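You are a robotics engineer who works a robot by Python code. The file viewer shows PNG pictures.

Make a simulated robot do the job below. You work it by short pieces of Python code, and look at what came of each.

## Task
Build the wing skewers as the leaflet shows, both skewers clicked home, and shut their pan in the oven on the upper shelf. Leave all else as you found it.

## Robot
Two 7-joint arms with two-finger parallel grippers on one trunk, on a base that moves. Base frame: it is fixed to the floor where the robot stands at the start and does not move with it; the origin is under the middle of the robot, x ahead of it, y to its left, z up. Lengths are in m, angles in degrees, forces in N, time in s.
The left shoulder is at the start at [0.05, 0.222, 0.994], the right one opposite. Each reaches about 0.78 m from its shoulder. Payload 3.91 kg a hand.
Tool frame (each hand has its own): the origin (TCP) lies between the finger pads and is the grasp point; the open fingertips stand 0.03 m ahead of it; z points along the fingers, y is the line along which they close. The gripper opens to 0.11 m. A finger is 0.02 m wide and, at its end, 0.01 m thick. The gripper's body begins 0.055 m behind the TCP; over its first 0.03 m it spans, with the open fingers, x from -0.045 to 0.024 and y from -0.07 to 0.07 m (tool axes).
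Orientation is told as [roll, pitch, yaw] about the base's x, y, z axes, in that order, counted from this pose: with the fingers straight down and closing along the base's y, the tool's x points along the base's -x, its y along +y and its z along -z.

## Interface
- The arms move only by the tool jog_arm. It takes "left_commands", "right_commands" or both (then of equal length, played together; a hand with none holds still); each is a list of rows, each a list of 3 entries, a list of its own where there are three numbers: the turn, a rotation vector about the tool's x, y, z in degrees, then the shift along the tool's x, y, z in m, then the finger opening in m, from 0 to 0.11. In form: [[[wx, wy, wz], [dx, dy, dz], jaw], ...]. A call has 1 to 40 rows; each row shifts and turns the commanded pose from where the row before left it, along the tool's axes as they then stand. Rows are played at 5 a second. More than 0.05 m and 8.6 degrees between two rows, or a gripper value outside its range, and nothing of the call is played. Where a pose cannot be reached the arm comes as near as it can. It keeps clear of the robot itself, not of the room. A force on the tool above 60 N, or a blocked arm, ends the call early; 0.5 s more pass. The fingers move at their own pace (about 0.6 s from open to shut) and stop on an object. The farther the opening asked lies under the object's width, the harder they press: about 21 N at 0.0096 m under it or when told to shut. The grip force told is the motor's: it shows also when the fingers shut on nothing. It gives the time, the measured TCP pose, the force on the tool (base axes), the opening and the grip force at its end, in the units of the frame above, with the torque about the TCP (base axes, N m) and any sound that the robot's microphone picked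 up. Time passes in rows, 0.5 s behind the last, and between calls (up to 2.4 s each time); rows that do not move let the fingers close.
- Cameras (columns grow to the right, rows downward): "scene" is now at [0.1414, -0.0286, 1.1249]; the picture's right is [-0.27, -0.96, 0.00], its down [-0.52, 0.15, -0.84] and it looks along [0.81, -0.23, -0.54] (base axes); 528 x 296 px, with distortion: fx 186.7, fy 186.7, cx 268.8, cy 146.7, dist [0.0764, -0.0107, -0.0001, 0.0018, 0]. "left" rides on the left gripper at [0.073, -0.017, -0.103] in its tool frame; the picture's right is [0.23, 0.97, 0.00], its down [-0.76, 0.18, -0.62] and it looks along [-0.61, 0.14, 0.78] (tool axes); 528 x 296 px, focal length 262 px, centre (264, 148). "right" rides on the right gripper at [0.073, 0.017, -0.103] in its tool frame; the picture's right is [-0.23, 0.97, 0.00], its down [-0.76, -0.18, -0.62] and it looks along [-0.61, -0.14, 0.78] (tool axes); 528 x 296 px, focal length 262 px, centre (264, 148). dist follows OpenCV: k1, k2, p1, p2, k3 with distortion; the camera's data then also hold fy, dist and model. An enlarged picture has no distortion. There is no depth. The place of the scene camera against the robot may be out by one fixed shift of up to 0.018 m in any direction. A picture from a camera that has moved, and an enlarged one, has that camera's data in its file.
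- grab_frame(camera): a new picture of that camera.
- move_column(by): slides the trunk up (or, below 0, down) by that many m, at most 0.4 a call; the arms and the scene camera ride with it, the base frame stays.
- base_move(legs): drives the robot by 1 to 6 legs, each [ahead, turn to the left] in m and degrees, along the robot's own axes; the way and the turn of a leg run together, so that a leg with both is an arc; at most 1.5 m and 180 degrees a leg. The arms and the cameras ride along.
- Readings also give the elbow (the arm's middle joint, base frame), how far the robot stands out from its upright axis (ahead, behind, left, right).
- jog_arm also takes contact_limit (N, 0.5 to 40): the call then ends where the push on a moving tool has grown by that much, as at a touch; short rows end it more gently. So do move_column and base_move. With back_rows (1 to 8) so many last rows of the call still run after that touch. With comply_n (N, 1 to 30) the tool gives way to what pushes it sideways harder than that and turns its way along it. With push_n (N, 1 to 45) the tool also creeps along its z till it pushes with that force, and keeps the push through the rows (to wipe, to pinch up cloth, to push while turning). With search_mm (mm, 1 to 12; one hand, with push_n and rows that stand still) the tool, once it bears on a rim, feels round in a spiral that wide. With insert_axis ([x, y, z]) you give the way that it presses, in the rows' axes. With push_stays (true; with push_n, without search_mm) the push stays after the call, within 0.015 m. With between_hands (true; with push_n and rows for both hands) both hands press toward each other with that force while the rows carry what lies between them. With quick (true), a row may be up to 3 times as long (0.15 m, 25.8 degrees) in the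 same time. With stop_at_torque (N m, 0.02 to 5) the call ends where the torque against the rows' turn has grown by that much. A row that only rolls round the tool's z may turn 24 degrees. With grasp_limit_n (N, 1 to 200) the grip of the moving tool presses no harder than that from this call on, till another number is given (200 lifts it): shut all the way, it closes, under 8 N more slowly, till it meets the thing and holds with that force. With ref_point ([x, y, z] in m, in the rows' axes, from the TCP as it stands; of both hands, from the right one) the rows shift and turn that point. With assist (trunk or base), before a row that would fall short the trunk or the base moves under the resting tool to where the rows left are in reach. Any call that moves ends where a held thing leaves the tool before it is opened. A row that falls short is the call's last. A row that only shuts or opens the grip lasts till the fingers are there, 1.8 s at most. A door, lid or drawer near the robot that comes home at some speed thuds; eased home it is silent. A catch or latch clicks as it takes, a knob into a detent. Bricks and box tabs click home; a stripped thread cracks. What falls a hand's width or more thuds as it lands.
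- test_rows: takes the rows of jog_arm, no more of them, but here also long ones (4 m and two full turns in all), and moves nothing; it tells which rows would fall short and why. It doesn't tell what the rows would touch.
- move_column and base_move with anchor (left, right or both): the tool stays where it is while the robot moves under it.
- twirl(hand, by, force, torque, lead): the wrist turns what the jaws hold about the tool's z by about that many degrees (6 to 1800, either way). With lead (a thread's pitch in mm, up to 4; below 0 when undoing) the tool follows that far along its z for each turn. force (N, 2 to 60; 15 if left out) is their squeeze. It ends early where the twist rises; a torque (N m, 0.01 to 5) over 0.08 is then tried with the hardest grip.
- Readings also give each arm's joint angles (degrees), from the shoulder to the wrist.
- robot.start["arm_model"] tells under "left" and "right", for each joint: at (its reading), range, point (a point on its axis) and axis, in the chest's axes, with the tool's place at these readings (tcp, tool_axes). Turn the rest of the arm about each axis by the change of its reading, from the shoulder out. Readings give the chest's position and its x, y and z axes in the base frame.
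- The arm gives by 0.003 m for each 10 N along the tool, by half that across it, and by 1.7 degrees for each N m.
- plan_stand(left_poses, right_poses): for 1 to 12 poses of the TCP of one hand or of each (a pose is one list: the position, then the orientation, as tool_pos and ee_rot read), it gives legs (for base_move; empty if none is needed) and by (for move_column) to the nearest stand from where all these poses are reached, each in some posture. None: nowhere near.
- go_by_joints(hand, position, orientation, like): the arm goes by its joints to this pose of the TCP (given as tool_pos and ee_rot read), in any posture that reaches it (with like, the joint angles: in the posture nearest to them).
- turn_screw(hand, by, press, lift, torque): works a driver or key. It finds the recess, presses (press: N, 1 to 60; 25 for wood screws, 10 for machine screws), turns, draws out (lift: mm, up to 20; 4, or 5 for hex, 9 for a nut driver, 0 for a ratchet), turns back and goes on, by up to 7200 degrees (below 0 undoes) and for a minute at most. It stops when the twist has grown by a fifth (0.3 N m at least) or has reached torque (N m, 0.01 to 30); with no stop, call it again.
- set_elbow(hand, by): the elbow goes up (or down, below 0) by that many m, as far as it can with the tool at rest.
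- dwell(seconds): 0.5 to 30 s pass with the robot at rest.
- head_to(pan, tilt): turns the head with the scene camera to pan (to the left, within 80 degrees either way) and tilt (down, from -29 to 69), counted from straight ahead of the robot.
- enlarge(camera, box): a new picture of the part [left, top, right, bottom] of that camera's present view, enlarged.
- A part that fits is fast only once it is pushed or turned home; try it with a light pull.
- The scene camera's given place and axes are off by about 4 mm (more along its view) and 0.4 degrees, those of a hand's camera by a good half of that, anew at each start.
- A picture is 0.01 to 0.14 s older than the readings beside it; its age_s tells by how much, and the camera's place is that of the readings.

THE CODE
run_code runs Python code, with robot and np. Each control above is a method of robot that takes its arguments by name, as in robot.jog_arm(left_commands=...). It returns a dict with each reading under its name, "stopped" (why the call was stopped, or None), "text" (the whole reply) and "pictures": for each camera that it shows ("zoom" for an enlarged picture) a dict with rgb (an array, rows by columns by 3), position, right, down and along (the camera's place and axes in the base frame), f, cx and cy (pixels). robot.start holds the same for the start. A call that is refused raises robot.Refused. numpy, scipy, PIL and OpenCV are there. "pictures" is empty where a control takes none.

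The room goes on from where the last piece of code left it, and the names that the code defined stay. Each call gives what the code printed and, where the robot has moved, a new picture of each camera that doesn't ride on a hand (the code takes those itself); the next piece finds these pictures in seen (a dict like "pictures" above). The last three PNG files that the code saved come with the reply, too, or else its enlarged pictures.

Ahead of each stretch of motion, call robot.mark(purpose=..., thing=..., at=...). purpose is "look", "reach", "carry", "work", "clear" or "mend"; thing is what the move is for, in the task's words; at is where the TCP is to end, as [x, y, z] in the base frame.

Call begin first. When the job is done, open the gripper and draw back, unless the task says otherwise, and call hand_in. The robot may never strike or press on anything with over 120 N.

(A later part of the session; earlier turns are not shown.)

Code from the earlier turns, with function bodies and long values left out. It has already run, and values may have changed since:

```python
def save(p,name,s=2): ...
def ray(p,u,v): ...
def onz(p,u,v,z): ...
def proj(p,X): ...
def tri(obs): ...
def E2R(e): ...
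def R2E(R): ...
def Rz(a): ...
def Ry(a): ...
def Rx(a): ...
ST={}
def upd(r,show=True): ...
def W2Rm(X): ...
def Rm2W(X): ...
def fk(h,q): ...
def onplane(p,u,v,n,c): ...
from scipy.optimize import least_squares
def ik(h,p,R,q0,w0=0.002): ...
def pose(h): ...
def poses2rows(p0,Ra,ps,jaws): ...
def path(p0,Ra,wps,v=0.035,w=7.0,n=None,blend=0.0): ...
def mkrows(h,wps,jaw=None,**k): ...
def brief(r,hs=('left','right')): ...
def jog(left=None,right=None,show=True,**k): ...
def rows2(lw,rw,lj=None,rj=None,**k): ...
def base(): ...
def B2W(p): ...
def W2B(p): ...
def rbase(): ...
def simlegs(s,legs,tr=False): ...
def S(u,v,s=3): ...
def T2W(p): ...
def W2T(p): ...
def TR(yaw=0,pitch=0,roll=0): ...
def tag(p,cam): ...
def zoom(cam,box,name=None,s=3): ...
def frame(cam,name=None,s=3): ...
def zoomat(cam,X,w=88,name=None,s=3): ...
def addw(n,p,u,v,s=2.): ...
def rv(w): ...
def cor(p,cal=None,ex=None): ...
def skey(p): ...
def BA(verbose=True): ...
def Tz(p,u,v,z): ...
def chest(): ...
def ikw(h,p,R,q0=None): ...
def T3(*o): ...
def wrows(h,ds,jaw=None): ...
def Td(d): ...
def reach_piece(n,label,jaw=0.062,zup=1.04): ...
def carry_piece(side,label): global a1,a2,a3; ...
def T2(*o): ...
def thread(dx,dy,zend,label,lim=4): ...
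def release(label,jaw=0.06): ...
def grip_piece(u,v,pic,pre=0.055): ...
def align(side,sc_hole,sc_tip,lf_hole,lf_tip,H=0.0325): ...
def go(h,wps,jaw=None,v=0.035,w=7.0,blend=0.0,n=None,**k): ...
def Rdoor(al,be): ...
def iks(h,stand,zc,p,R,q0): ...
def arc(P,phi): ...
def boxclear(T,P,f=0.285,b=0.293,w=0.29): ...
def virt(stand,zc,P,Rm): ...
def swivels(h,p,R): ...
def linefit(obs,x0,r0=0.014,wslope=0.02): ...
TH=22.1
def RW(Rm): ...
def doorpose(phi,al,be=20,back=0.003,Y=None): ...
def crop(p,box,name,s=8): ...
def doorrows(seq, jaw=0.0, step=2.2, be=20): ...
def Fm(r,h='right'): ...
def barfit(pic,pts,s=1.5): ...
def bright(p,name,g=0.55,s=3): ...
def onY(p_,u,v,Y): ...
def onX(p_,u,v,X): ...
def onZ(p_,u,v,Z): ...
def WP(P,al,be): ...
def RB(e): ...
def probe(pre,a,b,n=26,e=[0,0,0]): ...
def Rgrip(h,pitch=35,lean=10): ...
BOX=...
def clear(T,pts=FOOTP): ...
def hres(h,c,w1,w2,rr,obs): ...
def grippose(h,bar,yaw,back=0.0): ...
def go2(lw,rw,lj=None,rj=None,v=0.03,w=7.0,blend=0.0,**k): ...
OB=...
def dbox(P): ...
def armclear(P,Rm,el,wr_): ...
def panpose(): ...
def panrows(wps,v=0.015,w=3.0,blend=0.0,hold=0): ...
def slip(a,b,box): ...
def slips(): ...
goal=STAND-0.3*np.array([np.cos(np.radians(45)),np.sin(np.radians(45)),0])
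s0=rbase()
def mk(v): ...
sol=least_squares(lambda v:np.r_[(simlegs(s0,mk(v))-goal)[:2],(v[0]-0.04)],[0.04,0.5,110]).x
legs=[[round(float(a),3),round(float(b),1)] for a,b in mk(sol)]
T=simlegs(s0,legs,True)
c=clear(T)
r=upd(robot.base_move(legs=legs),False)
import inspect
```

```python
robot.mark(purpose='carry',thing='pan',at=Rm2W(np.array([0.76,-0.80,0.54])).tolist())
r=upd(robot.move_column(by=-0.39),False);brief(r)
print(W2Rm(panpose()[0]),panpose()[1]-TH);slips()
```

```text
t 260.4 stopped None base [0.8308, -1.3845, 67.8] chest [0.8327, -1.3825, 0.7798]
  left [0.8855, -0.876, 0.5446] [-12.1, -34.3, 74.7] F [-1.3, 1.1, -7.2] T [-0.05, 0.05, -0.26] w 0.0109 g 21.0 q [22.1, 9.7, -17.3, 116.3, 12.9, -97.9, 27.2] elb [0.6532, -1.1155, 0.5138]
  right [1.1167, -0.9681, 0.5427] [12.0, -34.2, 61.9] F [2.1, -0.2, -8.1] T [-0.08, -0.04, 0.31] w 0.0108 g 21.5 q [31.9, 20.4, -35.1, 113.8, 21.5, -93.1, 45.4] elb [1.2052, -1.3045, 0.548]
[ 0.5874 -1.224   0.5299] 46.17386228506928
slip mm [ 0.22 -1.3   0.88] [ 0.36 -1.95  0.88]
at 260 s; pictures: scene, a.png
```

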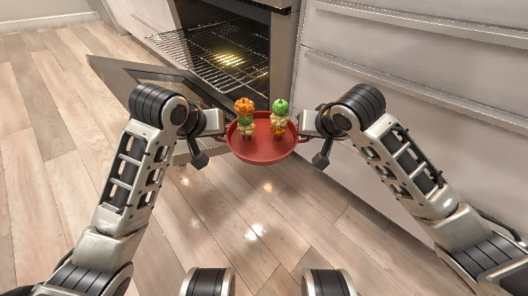

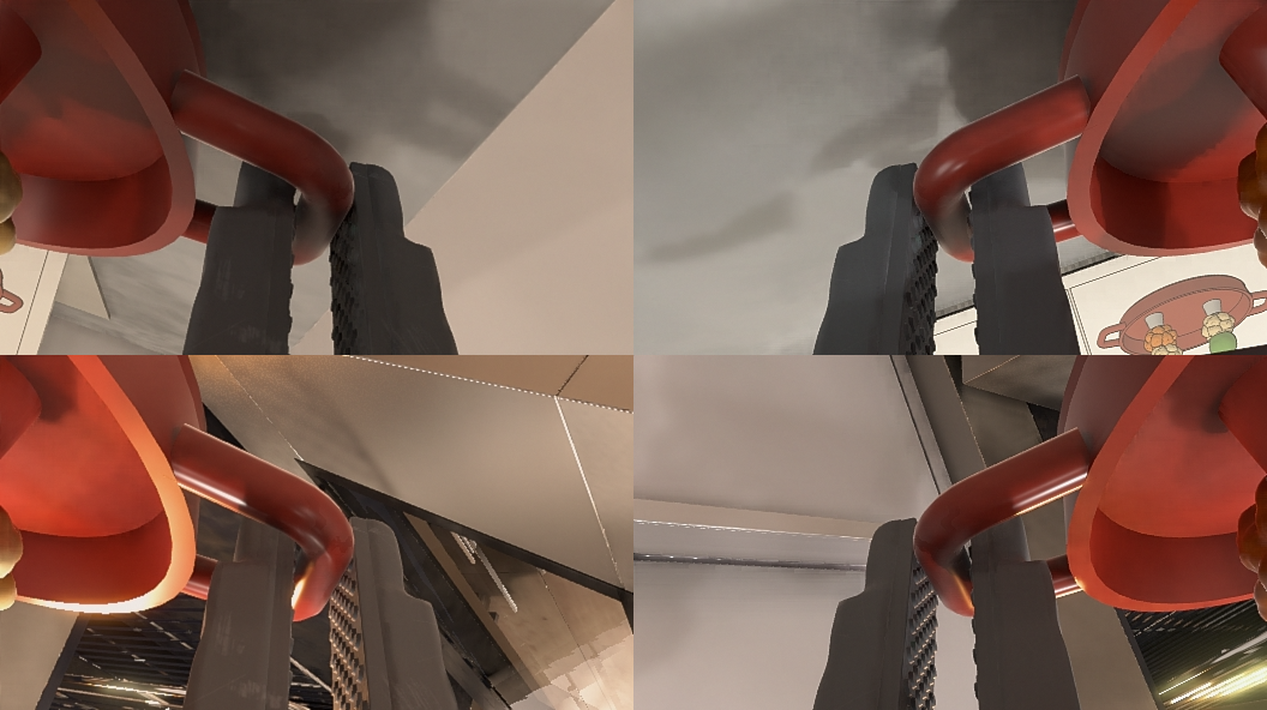

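```python
print(OB)
import cv2
z=zoom('scene',[120,0,320,112]);zc_=cor(z)
im=cv2.resize(z['rgb'],None,fx=3,fy=3,interpolation=cv2.INTER_CUBIC).copy()
def dr(im,p,pts,col,s=3):
    uv=np.array([proj(p,Rm2W(np.array(X,float))) for X in pts]);cv2.polylines(im,[((uv+0.0)*s).astype(np.int32)],False,col,1,cv2.LINE_AA)
dr(im,zc_,[(0.651,-0.96,0.498),(0.651,-0.26,0.498)],(0,255,0))
dr(im,zc_,[(0.76+0.0965*np.cos(t),-0.8+0.0965*np.sin(t),0.503) for t in np.linspace(0,6.29,40)],(255,0,0))
dr(im,zc_,[(0.868,-0.97,0.3),(0.868,-0.97,0.667),(0.868,-0.25,0.667)],(0,255,255))
save(im,'a.png',1)
STAND=np.array([0.46,-1.39,45.7])
for dy in (-22,-24,-26):
  for xy in ([0.629,0.20],):
    L,Rr=panrows([(B2W(np.array(xy+[0.565])),base()[1]+dy)]);print(dy,len(L),robot.test_rows(left_commands=L,right_commands=Rr)['text'][:300])
c0,y0=panpose()
for h in('left','right'):
    p,R=pose(h)
    for c,y in (((0.76,-0.80,0.565),22),((0.76,-0.80,0.525),22),((0.755,-0.80,0.555),20)):
        Q=Rz(y-y0);P=np.array(c)+Q@(p-c0);Rm=Q@R
        s,ep,er,el,wr_=iks(h,STAND,0.78,P,Rm,np.array(ST[h+'_joint angles']))
        print(h,c,y,np.round(s,0),round(ep,4),round(er,3),'el',el.round(3),'wr',wr_.round(3),np.round(armclear(P,Rm,el,wr_),3))
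```

```text
[(0.765, 1.2, -0.99, -0.7, 0.765, 0.85), (0.805, 1.2, -1.075, -0.15, 0.85, 0.95), (0.825, 1.2, -1.075, -0.15, 0.712, 0.95), (0.868, 1.2, -1.075, -0.15, 0.665, 0.72), (0.868, 1.2, -1.075, -0.97, 0.2, 0.72), (0.875, 1.2, -3, -1.07, 0, 0.92)]
-22 17 every row is in reach
-24 17 every row is in reach
-26 17 every row is in reach
left (0.76, -0.8, 0.565) 22 [ 63.  19.  -3.  42.  39. -82. -32.] 0.0 0.001 el [ 0.449 -0.945  0.671] wr [ 0.593 -0.703  0.733] [0.093 0.115 0.13  0.26 ]
left (0.76, -0.8, 0.525) 22 [ 61.  18.  -2.  39.  39. -78. -35.] 0.0 0.001 el [ 0.448 -0.95   0.659] wr [ 0.593 -0.703  0.693] [0.121 0.126 0.141 0.264]
left (0.755, -0.8, 0.555) 20 [ 64.  19.  -2.  39.  39. -81. -35.] 0.0 0.001 el [ 0.45  -0.944  0.675] wr [ 0.592 -0.697  0.723] [0.101 0.118 0.133 0.257]
right (0.76, -0.8, 0.565) 22 [ 60. -18. -50.  59.   4. -92.  76.] 0.0 0.0 el [ 0.752 -1.259  0.651] wr [ 0.708 -0.985  0.732] [0.035 0.006 0.021 0.053]
right (0.76, -0.8, 0.525) 22 [ 55. -19. -49.  57.  -1. -87.  76.] 0.0 0.0 el [ 0.74  -1.266  0.631] wr [ 0.708 -0.985  0.692] [0.038 0.033 0.048 0.065]
right (0.755, -0.8, 0.555) 20 [ 60. -18. -53.  58.   6. -92.  80.] 0.0 0.0 el [ 0.75  -1.258  0.651] wr [ 0.696 -0.983  0.722] [0.049 0.021 0.036 0.055]
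at 260 s; pictures: scene, a.png
```

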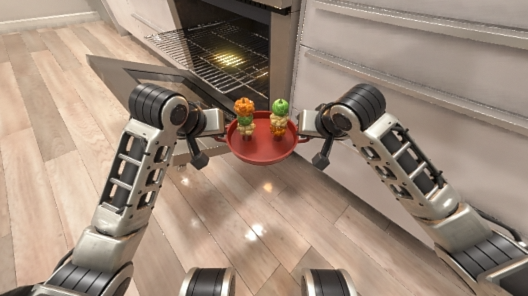

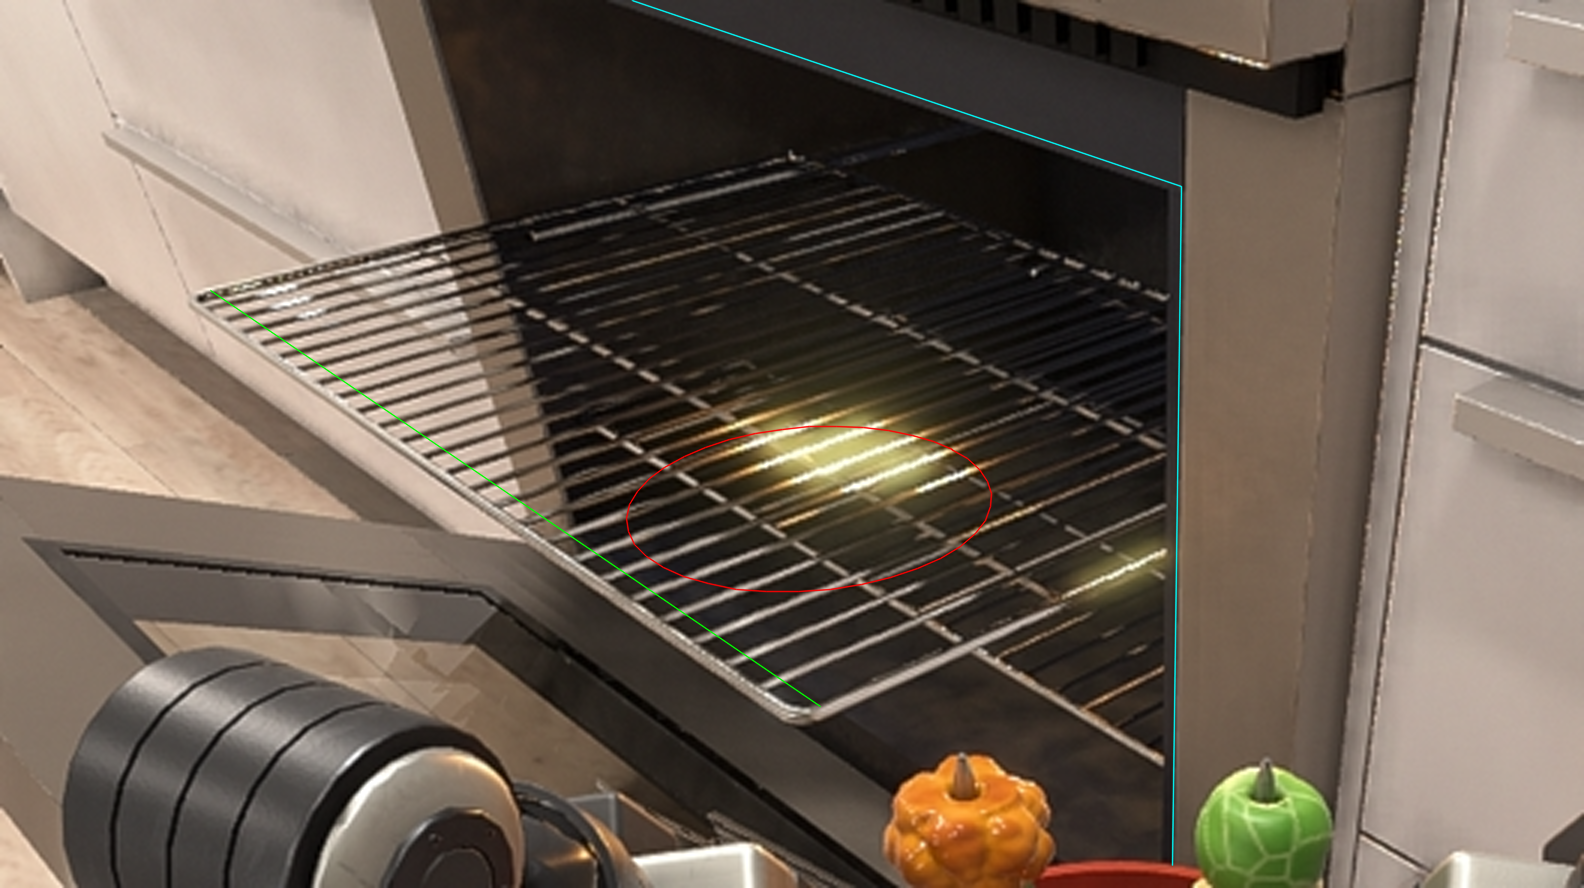

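```python
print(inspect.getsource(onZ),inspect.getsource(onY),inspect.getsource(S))
for uv in [(795,718),(196,300),(500,512),(820,714),(1060,608)]:
    for zz in (0.498,0.49):
        try: print(uv,zz,onZ(z,*S(*uv),zz))
        except Exception as e: print(e)
```

```text
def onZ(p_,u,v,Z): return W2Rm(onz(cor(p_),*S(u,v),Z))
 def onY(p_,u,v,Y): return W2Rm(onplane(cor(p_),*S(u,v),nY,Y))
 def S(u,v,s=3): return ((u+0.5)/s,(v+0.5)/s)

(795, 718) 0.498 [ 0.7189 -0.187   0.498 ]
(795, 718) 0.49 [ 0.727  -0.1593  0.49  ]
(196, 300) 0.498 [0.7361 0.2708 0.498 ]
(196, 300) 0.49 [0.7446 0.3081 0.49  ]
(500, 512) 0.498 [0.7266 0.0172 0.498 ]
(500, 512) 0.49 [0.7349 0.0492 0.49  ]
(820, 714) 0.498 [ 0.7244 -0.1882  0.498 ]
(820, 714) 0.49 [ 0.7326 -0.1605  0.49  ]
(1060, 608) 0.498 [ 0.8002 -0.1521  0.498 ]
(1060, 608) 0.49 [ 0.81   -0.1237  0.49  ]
at 260 s; pictures: none, as the robot has not moved
```

```python
for uv in [(795,718),(196,300),(500,512),(820,714),(1060,608)]:
    print(uv,[onZ(z,*uv,zz).round(3) for zz in (0.498,0.49)])
```

```text
(795, 718) [array([ 0.637, -0.961,  0.498]), array([ 0.643, -0.949,  0.49 ])]
(196, 300) [array([ 0.638, -0.272,  0.498]), array([ 0.644, -0.246,  0.49 ])]
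(500, 512) [array([ 0.637, -0.687,  0.498]), array([ 0.644, -0.67 ,  0.49 ])]
(820, 714) [array([ 0.647, -0.966,  0.498]), array([ 0.654, -0.954,  0.49 ])]
(1060, 608) [array([ 0.789, -0.968,  0.498]), array([ 0.799, -0.957,  0.49 ])]
at 260 s; pictures: none, as the robot has not moved
```

```python
rb=rbase();Dv=0.29
STAND=np.array([rb[0]+Dv*np.cos(np.radians(rb[2])),rb[1]+Dv*np.sin(np.radians(rb[2])),rb[2]]);print(STAND,clear([STAND]))
PT=np.array([0.755,-0.80,0.555]);PY=20
rel=Rz(-STAND[2])@(PT-np.array([STAND[0],STAND[1],0]));print(rel)
cT=B2W(rel);yT=PY+TH
c0,y0=panpose()
L,Rr=panrows([(cT,yT)]);print(robot.test_rows(left_commands=L,right_commands=Rr)['text'][:300])
f=0.4
c1=c0+(cT-c0)*f;c1[2]=0.55
L,Rr=panrows([(c1,y0+(yT-y0)*f)],v=0.012,w=2);t=robot.test_rows(left_commands=L,right_commands=Rr)['text'];assert 'every row is in reach' in t
r=jog(left=L,right=Rr);print(W2Rm(panpose()[0]),panpose()[1]-TH);slips()
```

```text
[ 0.4514 -1.3878 45.7   ] {'door': 0.029, 'island': 0.428, 'cab': 0.137, 'leg': 0.715}
[0.6327 0.1933 0.555 ]
every row is in reach
t 263.4 stopped None base [0.8308, -1.3846, 67.8] chest [0.8327, -1.3824, 0.78]
  left [0.8489, -0.7815, 0.5644] [-12.4, -34.6, 64.4] F [-0.8, -0.5, -6.8] T [-0.02, -0.03, -0.59] w 0.0109 g 21.5 q [33.9, 16.6, -8.3, 97.7, 30.4, -92.3, 8.2] elb [0.6357, -1.0554, 0.5539]
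  right [1.0592, -0.9155, 0.5635] [11.6, -34.2, 51.5] F [1.0, -0.3, -7.5] T [-0.19, 0.01, 0.33] w 0.0107 g 21.2 q [41.0, 4.8, -41.9, 100.5, 8.8, -99.2, 56.5] elb [1.1454, -1.2352, 0.5643]
  >> left joints allow a turn about the tool's z of: [210.0, -50.0]
  >> right joints allow a turn about the tool's z of: [10.0, -300.0]
[ 0.5727 -1.1395  0.5502] 35.36425904721917
slip mm [-5.42 -5.78  0.78] [ 0.36 -2.31  0.89]
at 263 s; pictures: scene, a.png
```

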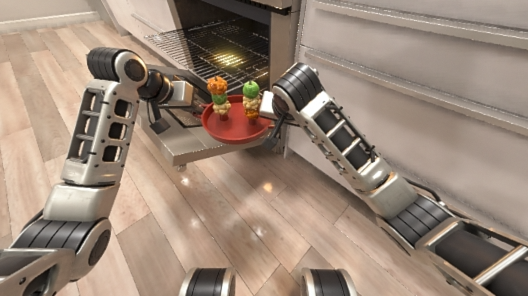

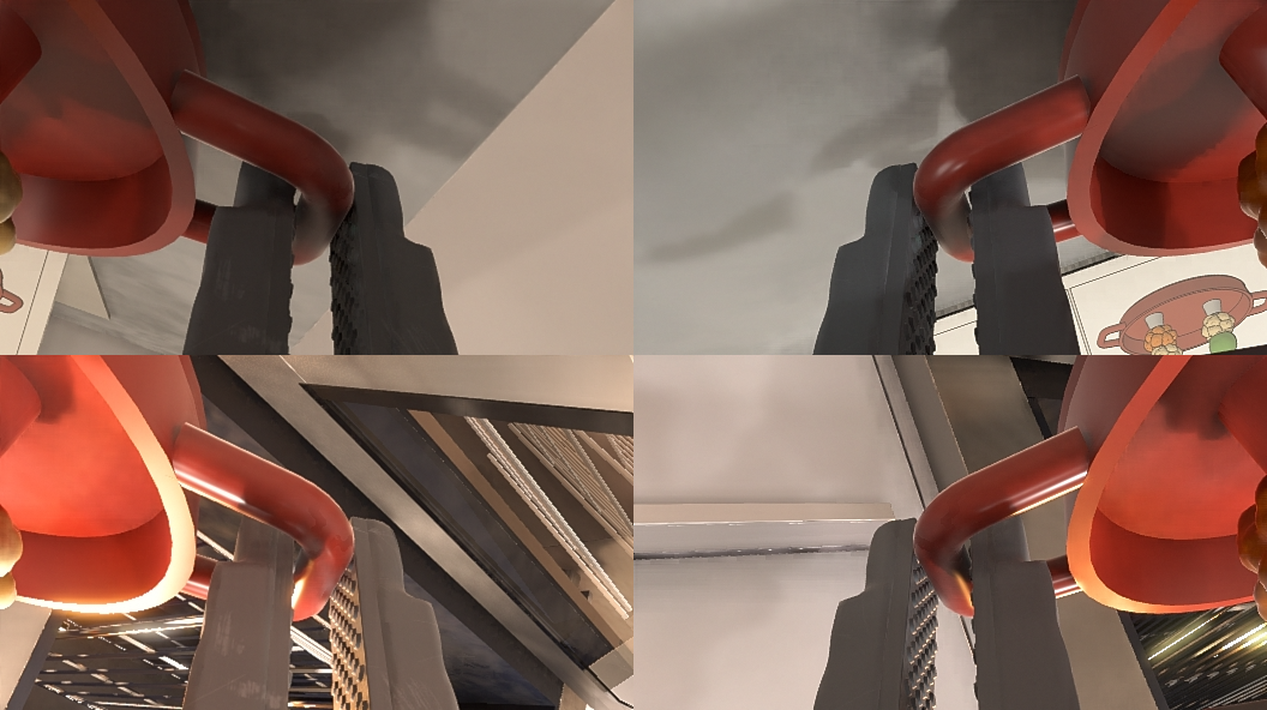

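```python
print([j['range'] for j in robot.start['arm_model']['right']['joints']] if 'joints' in robot.start['arm_model']['right'] else robot.start['arm_model']['right'].keys())
L,Rr=panrows([(cT,yT)],v=0.012,w=2);t=robot.test_rows(left_commands=L,right_commands=Rr)['text'];assert 'every row is in reach' in t,t
r=jog(left=L,right=Rr);print(W2Rm(panpose()[0]),panpose()[1]-TH);slips()
for h in('left','right'): print(h,W2Rm(ST[h+'_elbow']))
```

```text
dict_keys(['at', 'range', 'point', 'axis', 'slides', 'tcp', 'tool_axes'])
t 267.0 stopped None base [0.8308, -1.3845, 67.8] chest [0.8326, -1.3823, 0.7799]
  left [0.7999, -0.6391, 0.5691] [-12.1, -34.3, 49.1] F [-0.7, -0.3, -7.2] T [-0.03, 0.11, -0.61] w 0.0108 g 20.7 q [63.7, 20.5, -7.8, 39.9, 44.0, -80.1, -32.5] elb [0.6516, -0.9719, 0.6752]
  right [0.9652, -0.8231, 0.5679] [11.9, -34.1, 36.3] F [-0.3, 1.7, -7.3] T [-0.06, 0.07, 0.35] w 0.0106 g 21.2 q [58.4, -18.2, -50.1, 59.4, 2.6, -92.7, 77.6] elb [1.0465, -1.1552, 0.6452]
  >> left joints allow a turn about the tool's z of: [140.0, -220.0]
  >> right joints allow a turn about the tool's z of: [30.0, -280.0]
[ 0.5517 -1.006   0.5547] 19.8088012053458
slip mm [-0.07 -2.09  0.71] [ 0.43 -2.67  0.86]
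left [ 0.2381 -1.1456  0.6752]
right [ 0.535  -1.464   0.6452]
at 267 s; pictures: scene, a.png
```

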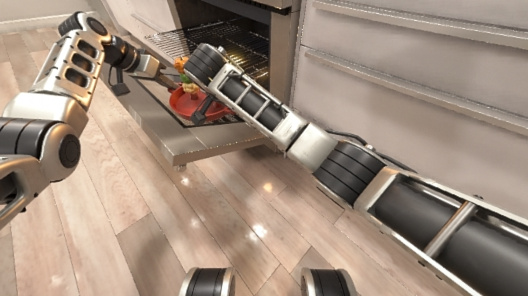

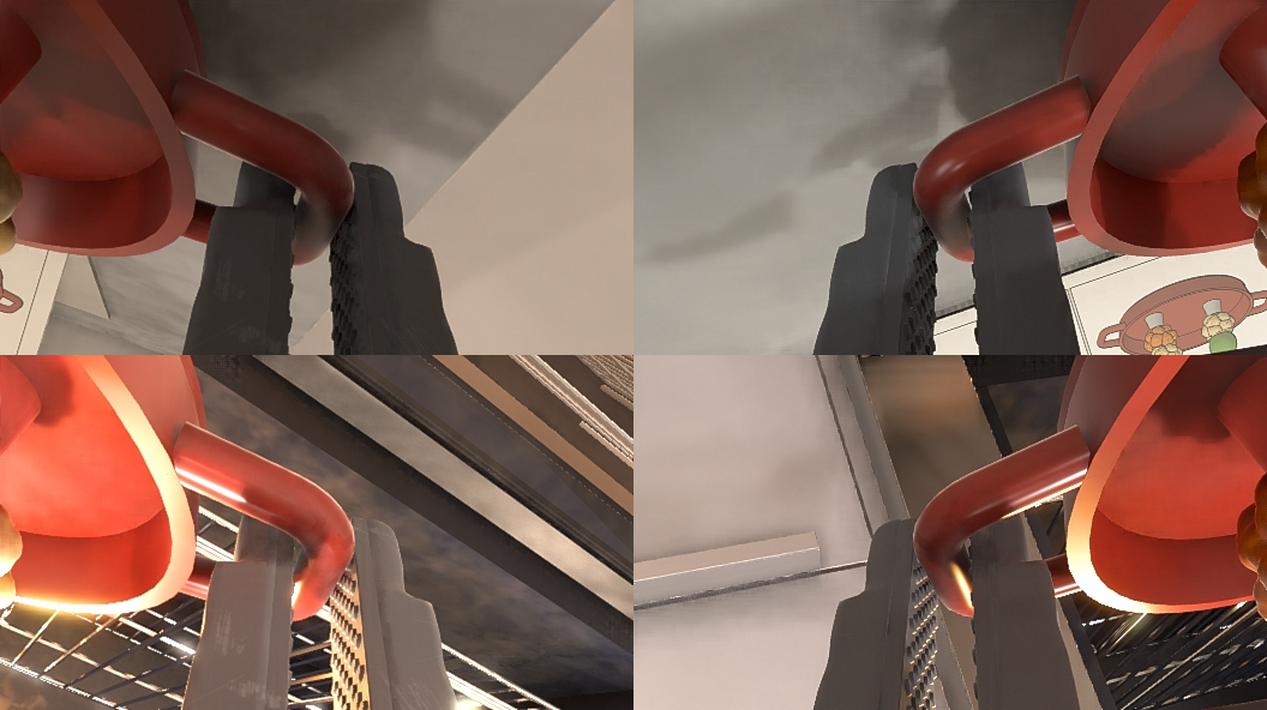

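```python
upd(robot.head_to(pan=14,tilt=30),False)
r=upd(robot.base_move(legs=[[0.22,0]]),False);brief(r)
print(rbase(),W2Rm(panpose()[0]),panpose()[1]-TH)
p=frame('scene','s.png',3);a=frame('left');b=frame('right');save(np.hstack([a['rgb'],b['rgb']]),'b.png',1.5)
```

```text
t 270.1 stopped None base [0.9131, -1.1778, 67.7] chest [0.9148, -1.1799, 0.7795]
  left [0.8798, -0.4366, 0.5678] [-12.2, -34.2, 49.3] F [-0.4, -0.9, -6.9] T [-0.06, 0.13, -0.55] w 0.0108 g 21.7 q [63.7, 20.5, -7.8, 40.0, 43.9, -80.1, -32.4] elb [0.7322, -0.7685, 0.6725]
  right [1.0483, -0.6208, 0.5689] [11.9, -34.1, 36.4] F [0.6, 0.7, -7.3] T [-0.01, -0.02, 0.41] w 0.0106 g 20.6 q [58.5, -18.2, -50.1, 59.3, 2.6, -92.6, 77.5] elb [1.1309, -0.9513, 0.6446]
[ 0.4029 -1.4348 45.6   ] [ 0.7034 -0.8492  0.5546] 20.337705493473194
at 270 s; pictures: scene, s.png, b.png
```

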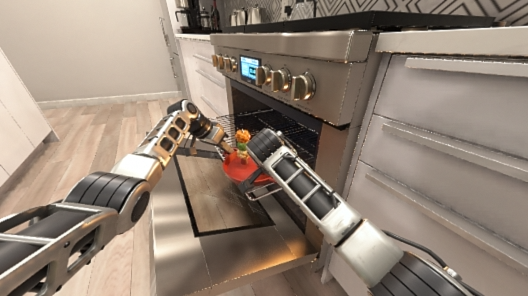

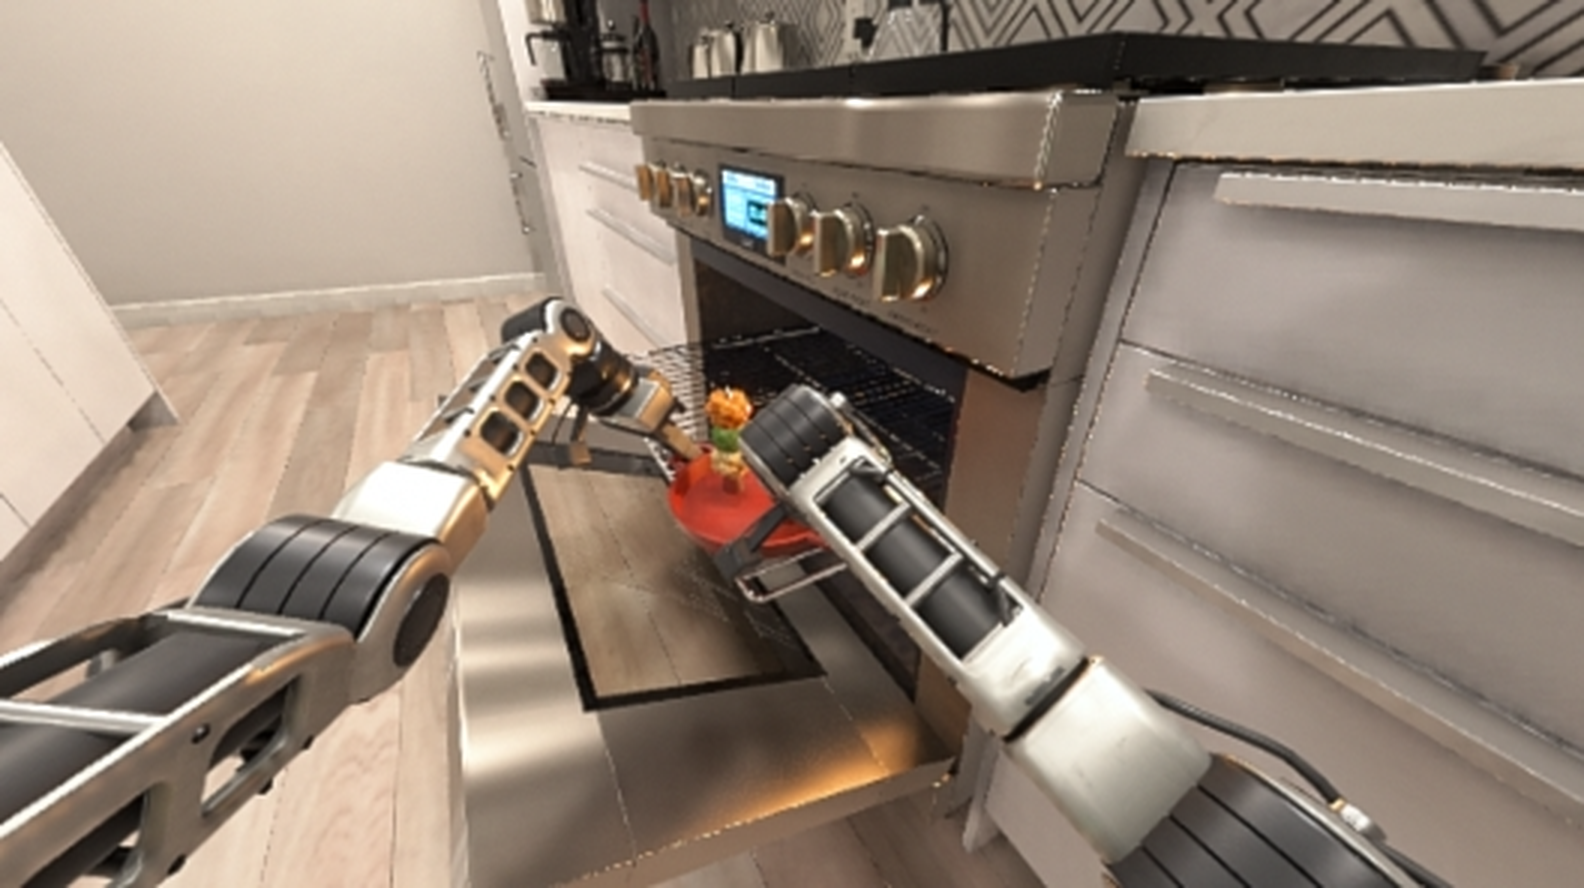

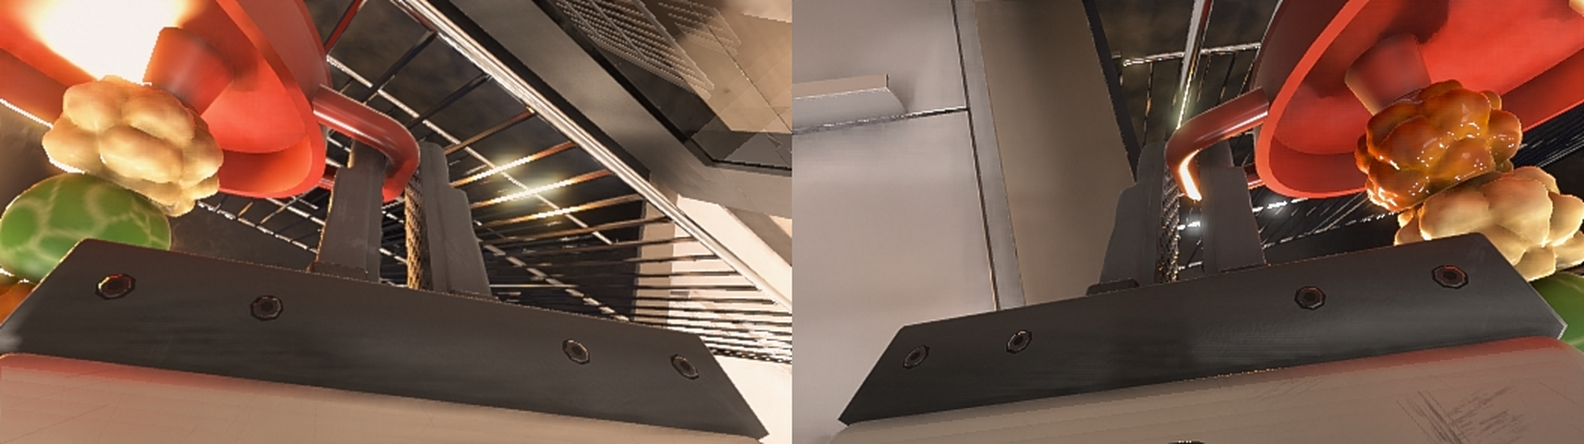

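```python
r=upd(robot.base_move(legs=[[0.068,0]]),False);brief(r)
print(rbase(),W2Rm(panpose()[0]),panpose()[1]-TH,clear([rbase()]))
p=frame('scene','s.png',3);a2=frame('left');b2=frame('right');save(np.hstack([a2['rgb'],b2['rgb']]),'b.png',1.5)
```

```text
t 271.3 stopped None base [0.9384, -1.1171, 67.8] chest [0.9408, -1.1163, 0.7798]
  left [0.907, -0.3748, 0.5688] [-11.9, -34.3, 49.1] F [-2.4, 2.7, -6.7] T [0.0, 0.14, -0.52] w 0.0108 g 20.7 q [63.2, 20.6, -7.8, 41.0, 43.9, -80.2, -31.9] elb [0.7572, -0.7083, 0.6721]
  right [1.0744, -0.5587, 0.569] [11.8, -34.1, 36.5] F [2.5, -1.2, -7.4] T [-0.08, 0.02, 0.47] w 0.0107 g 20.7 q [58.4, -18.1, -50.1, 59.4, 2.7, -92.7, 77.4] elb [1.1574, -0.8889, 0.6473]
[ 0.4492 -1.3881 45.7   ] [ 0.7514 -0.8018  0.5551] 20.189910731281394 {'door': 0.03, 'island': 0.426, 'cab': 0.14, 'leg': 0.714}
at 271 s; pictures: scene, s.png, b.png
```

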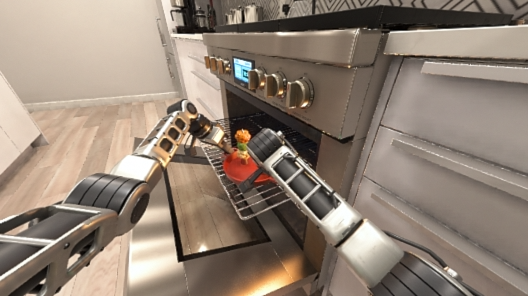

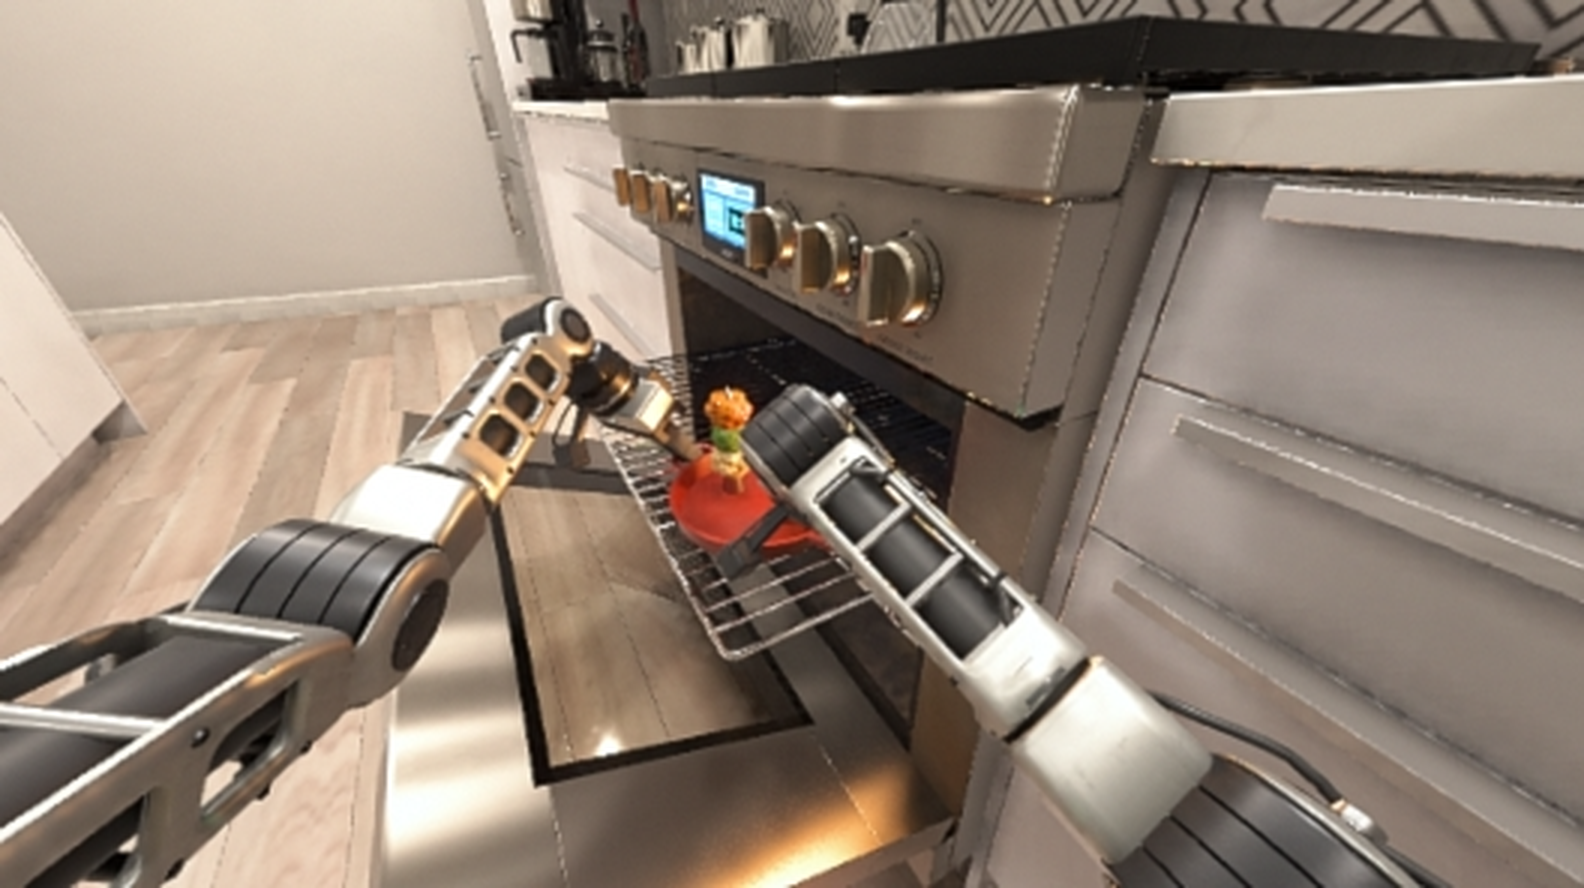

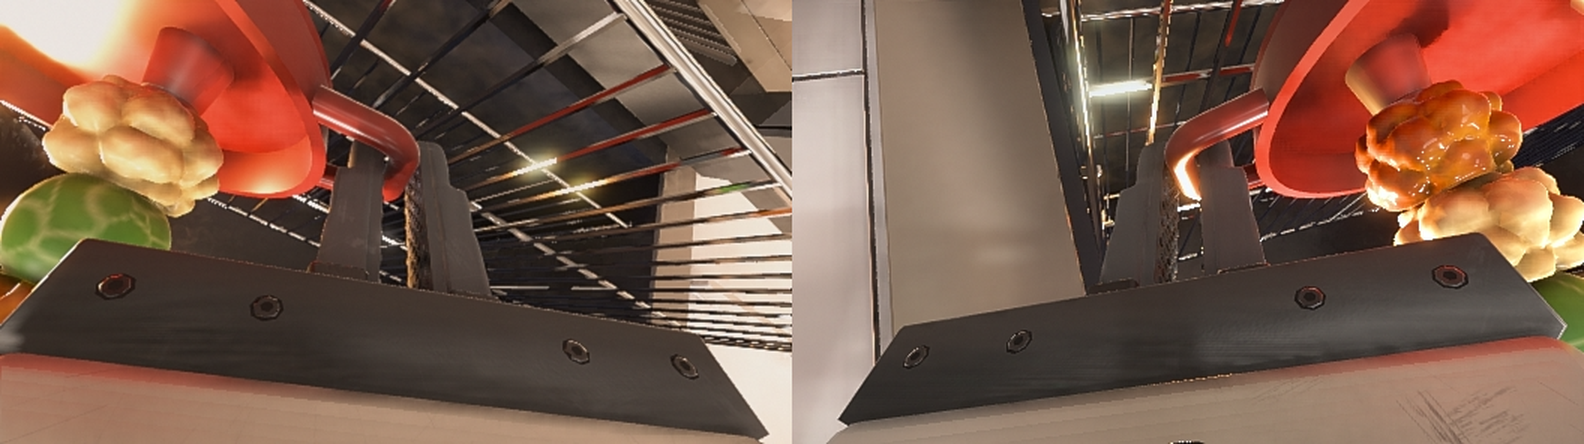

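```python
c0,y0=panpose();cR=W2Rm(c0)
robot.mark(purpose='carry',thing='pan onto the upper shelf',at=Rm2W(np.array([0.758,-0.802,0.538])).tolist())
L,Rr=panrows([(Rm2W(np.array([0.758,cR[1],0.538])),y0),(Rm2W(np.array([0.758,cR[1],0.514])),y0)],v=0.002,w=2)
t=robot.test_rows(left_commands=L,right_commands=Rr)['text'];assert 'every row is in reach' in t,t
r=jog(left=L,right=Rr,contact_limit=5);print(len(L),W2Rm(panpose()[0]),panpose()[1]-TH);slips()
p=frame('scene','s.png',3)
```

```text
t 275.6 stopped stopped in row 19 (right hand): the force on the tool changed by as much as was asked; the commanded pose now lies on the row's line, as far along as the tool got base [0.9386, -1.1168, 67.8] chest [0.9409, -1.1161, 0.7797]
  left [0.9138, -0.3733, 0.5379] [-11.9, -34.3, 49.2] F [0.6, 1.4, -6.9] T [-0.01, 0.11, -0.41] w 0.0108 g 20.5 q [62.0, 19.3, -7.7, 37.1, 43.8, -75.9, -34.2] elb [0.767, -0.7098, 0.664]
  right [1.0817, -0.5577, 0.5396] [11.7, -34.2, 36.4] F [1.9, -1.1, -4.4] T [-0.09, 0.06, 0.46] w 0.0107 g 20.8 q [55.8, -17.2, -50.8, 58.0, 1.5, -88.8, 77.9] elb [1.1594, -0.896, 0.6321]
  >> left joints allow a turn about the tool's z of: [140.0, -220.0]
  >> right joints allow a turn about the tool's z of: [30.0, -280.0]
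  >> stopped in row 19 (right hand): the force on the tool changed by as much as was asked; the commanded pose now lies on the row's line, as far along as the tool got
23 [ 0.7584 -0.8033  0.525 ] 20.203498449939396
slip mm [ 0.72 -0.79  0.79] [-0.29 -1.52  0.82]
at 276 s; pictures: scene, a.png, s.png
```

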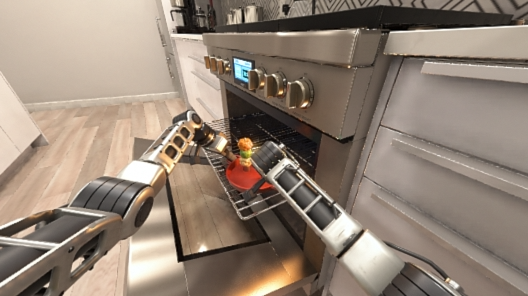

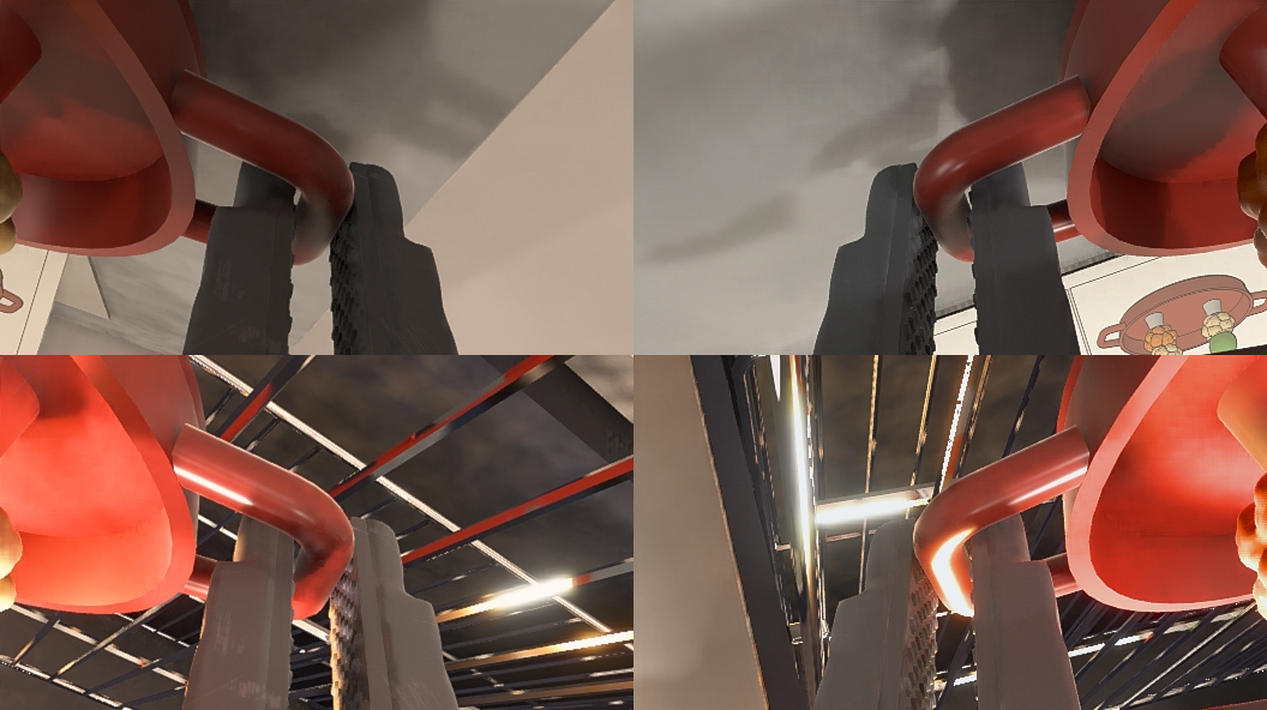

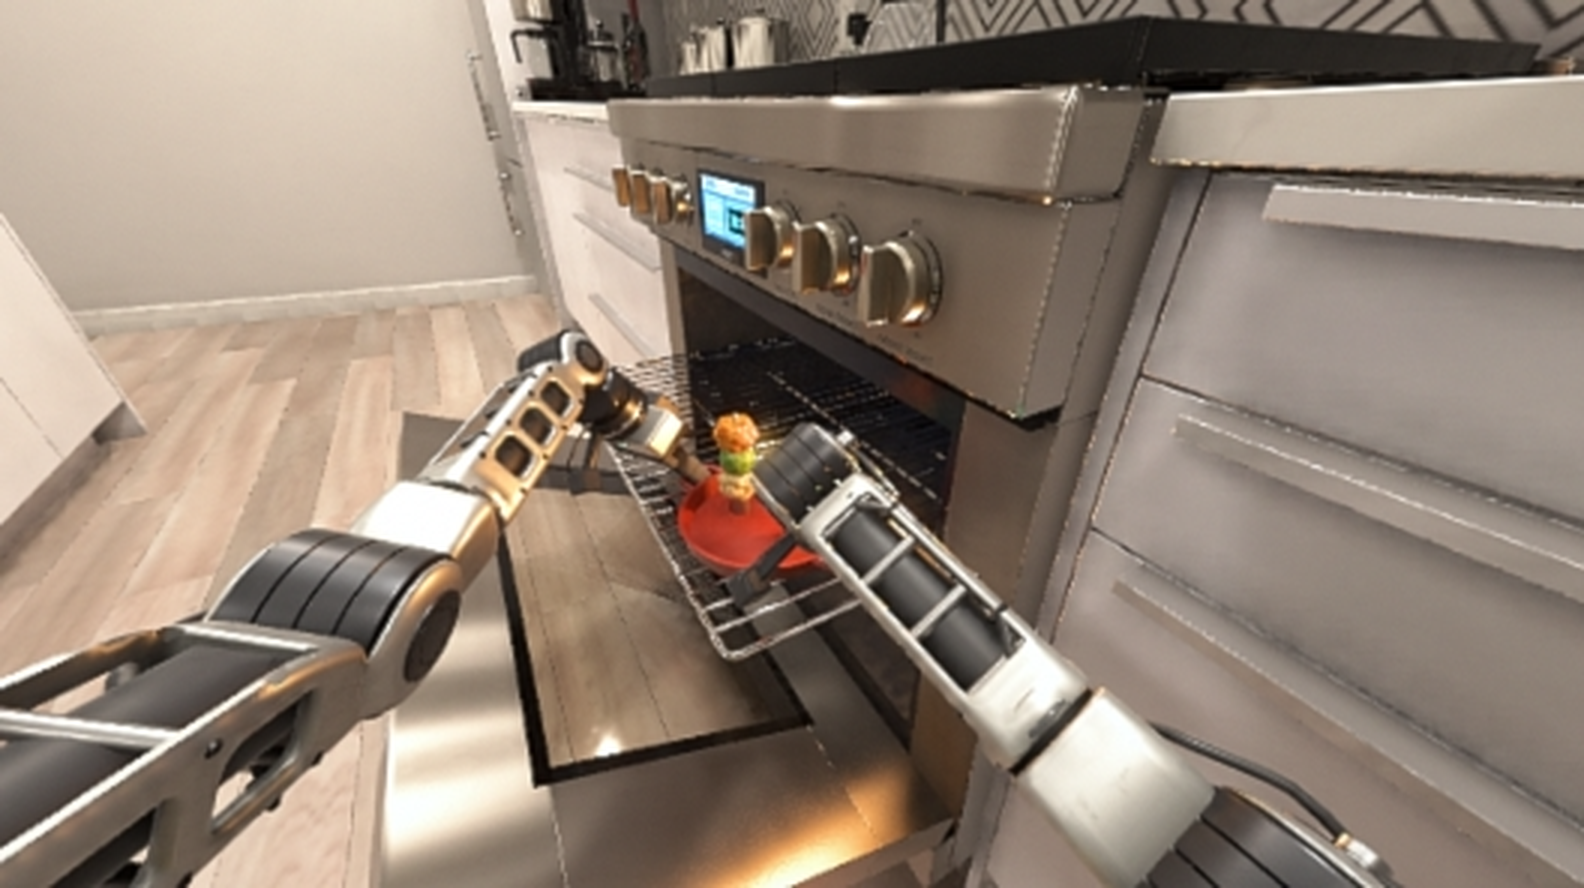

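```python
Z=[0,0,0]
r=jog(left=wrows('left',[[0,0,-0.0012],[0,0,-0.0012],Z,Z]),right=wrows('right',[[0,0,-0.0008],[0,0,-0.0008],Z,Z]))
print(Fm(r,'left'),Fm(r,'right'),W2Rm(panpose()[0]))
```

```text
t 276.5 stopped None base [0.9386, -1.1169, 67.8] chest [0.9409, -1.1164, 0.7798]
  left [0.9137, -0.373, 0.5378] [-12.0, -34.3, 49.2] F [-2.2, 0.2, -3.5] T [-0.05, 0.11, -0.5] w 0.0108 g 20.5 q [62.3, 19.3, -7.7, 36.5, 43.8, -75.7, -34.6] elb [0.7624, -0.7104, 0.6665]
  right [1.0815, -0.5575, 0.5396] [11.6, -34.1, 36.4] F [3.1, -2.3, -2.9] T [-0.16, 0.06, 0.47] w 0.0107 g 21.2 q [55.9, -17.3, -50.8, 57.6, 1.5, -88.7, 77.9] elb [1.1575, -0.8924, 0.6352]
  >> left_mean force: [-1.37, 0.66, -4.16]
  >> right_mean force: [2.81, -2.69, -2.33]
  >> left joints allow a turn about the tool's z of: [140.0, -220.0]
  >> right joints allow a turn about the tool's z of: [30.0, -280.0]
[-1.   1.1 -4.2] [ 1.6 -3.5 -2.3] [ 0.7583 -0.803   0.5249]
at 277 s; pictures: scene
```

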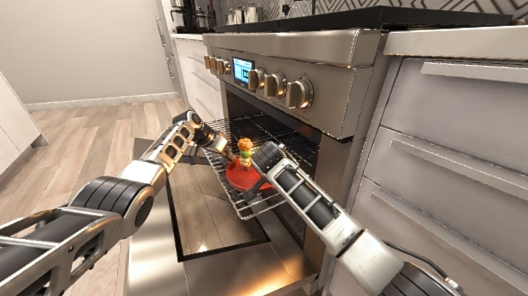

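```python
RG=np.array(robot.start['arm_model']['left']['range']);print(RG, robot.start['arm_model']['right']['range'])
ql=np.array(ST['left_joint angles']);rb=rbase()
o=np.array([rb[0],rb[1],0.78]);print([ (o+Rz(rb[2])@x).round(3) for x in fk('left',ql)[2]])
def RL(al,be,flip): return Rdoor(al,be)@(Rz(180) if flip else np.eye(3))
def marg(s): return np.minimum(s-RG[:,0],RG[:,1]-s).min()
for flip in(0,1):
  for al,be in((6,25),(12,25),(12,35),(12,15)):
    for Y in(-0.92,):
        q=ql.copy();out=[]
        for X in(0.59,0.63,0.75,0.89):
            q,ep,er,el,wr_=iks('left',rb,0.78,[X,Y,0.5],RL(al,be,flip),q);out.append((np.round(q).astype(int).tolist(),round(ep,3),round(er,1),round(marg(q))))
        print(flip,al,be,Y,out[0],out[-1])
```

```text
[[ -66.  170.]
 [ -23.  147.]
 [-147.  147.]
 [   2.  144.]
 [-164.  164.]
 [-115.  115.]
 [-172.  172.]] [[-66.0, 170.0], [-23.0, 147.0], [-147.0, 147.0], [2.0, 144.0], [-164.0, 164.0], [-115.0, 115.0], [-172.0, 172.0]]
[array([ 0.371, -1.242,  0.78 ]), array([ 0.325, -1.197,  0.78 ]), array([ 0.356, -1.123,  0.741]), array([ 0.437, -0.945,  0.667]), array([ 0.484, -0.863,  0.662]), array([ 0.59 , -0.701,  0.693]), array([ 0.622, -0.697,  0.648])]
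0 6 25 -0.92 ([-13, -15, 25, 117, 68, -52, 13], np.float64(0.0), np.float64(0.0), 8) ([24, -22, 4, 66, 47, -16, 18], np.float64(0.0), np.float64(0.0), 1)
0 12 25 -0.92 ([-11, -16, 26, 120, 58, -56, 18], np.float64(0.0), np.float64(0.0), 7) ([24, -22, 2, 69, 24, -21, 39], np.float64(0.0), np.float64(0.0), 1)
0 12 35 -0.92 ([-15, -20, 21, 122, 51, -43, 19], np.float64(0.0), np.float64(0.0), 3) ([23, -22, -4, 67, -26, -13, 90], np.float64(0.0), np.float64(0.0), 1)
0 12 15 -0.92 ([-10, -5, 24, 116, 67, -60, 21], np.float64(0.0), np.float64(0.0), 18) ([27, -22, 9, 68, 40, -33, 21], np.float64(0.0), np.float64(0.0), 1)
1 6 25 -0.92 ([-20, 35, -9, 117, 7, -4, -70], np.float64(0.0), np.float64(0.0), 27) ([26, -5, -22, 66, -7, -8, -80], np.float64(0.0), np.float64(0.0), 18)
1 12 25 -0.92 ([-19, 39, -10, 120, 6, -12, -69], np.float64(0.0), np.float64(0.0), 24) ([28, -3, -26, 69, -9, -17, -77], np.float64(0.0), np.float64(0.0), 20)
1 12 35 -0.92 ([-21, 24, -7, 122, -7, -18, -70], np.float64(0.0), np.float64(0.0), 22) ([24, -16, -13, 67, -37, -16, -69], np.float64(0.0), np.float64(0.0), 7)
1 12 15 -0.92 ([-14, 53, -18, 116, 14, -3, -64], np.float64(0.0), np.float64(0.0), 28) ([37, 10, -44, 68, 12, -13, -74], np.float64(0.0), np.float64(0.0), 33)
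at 277 s; pictures: none, as the robot has not moved
```

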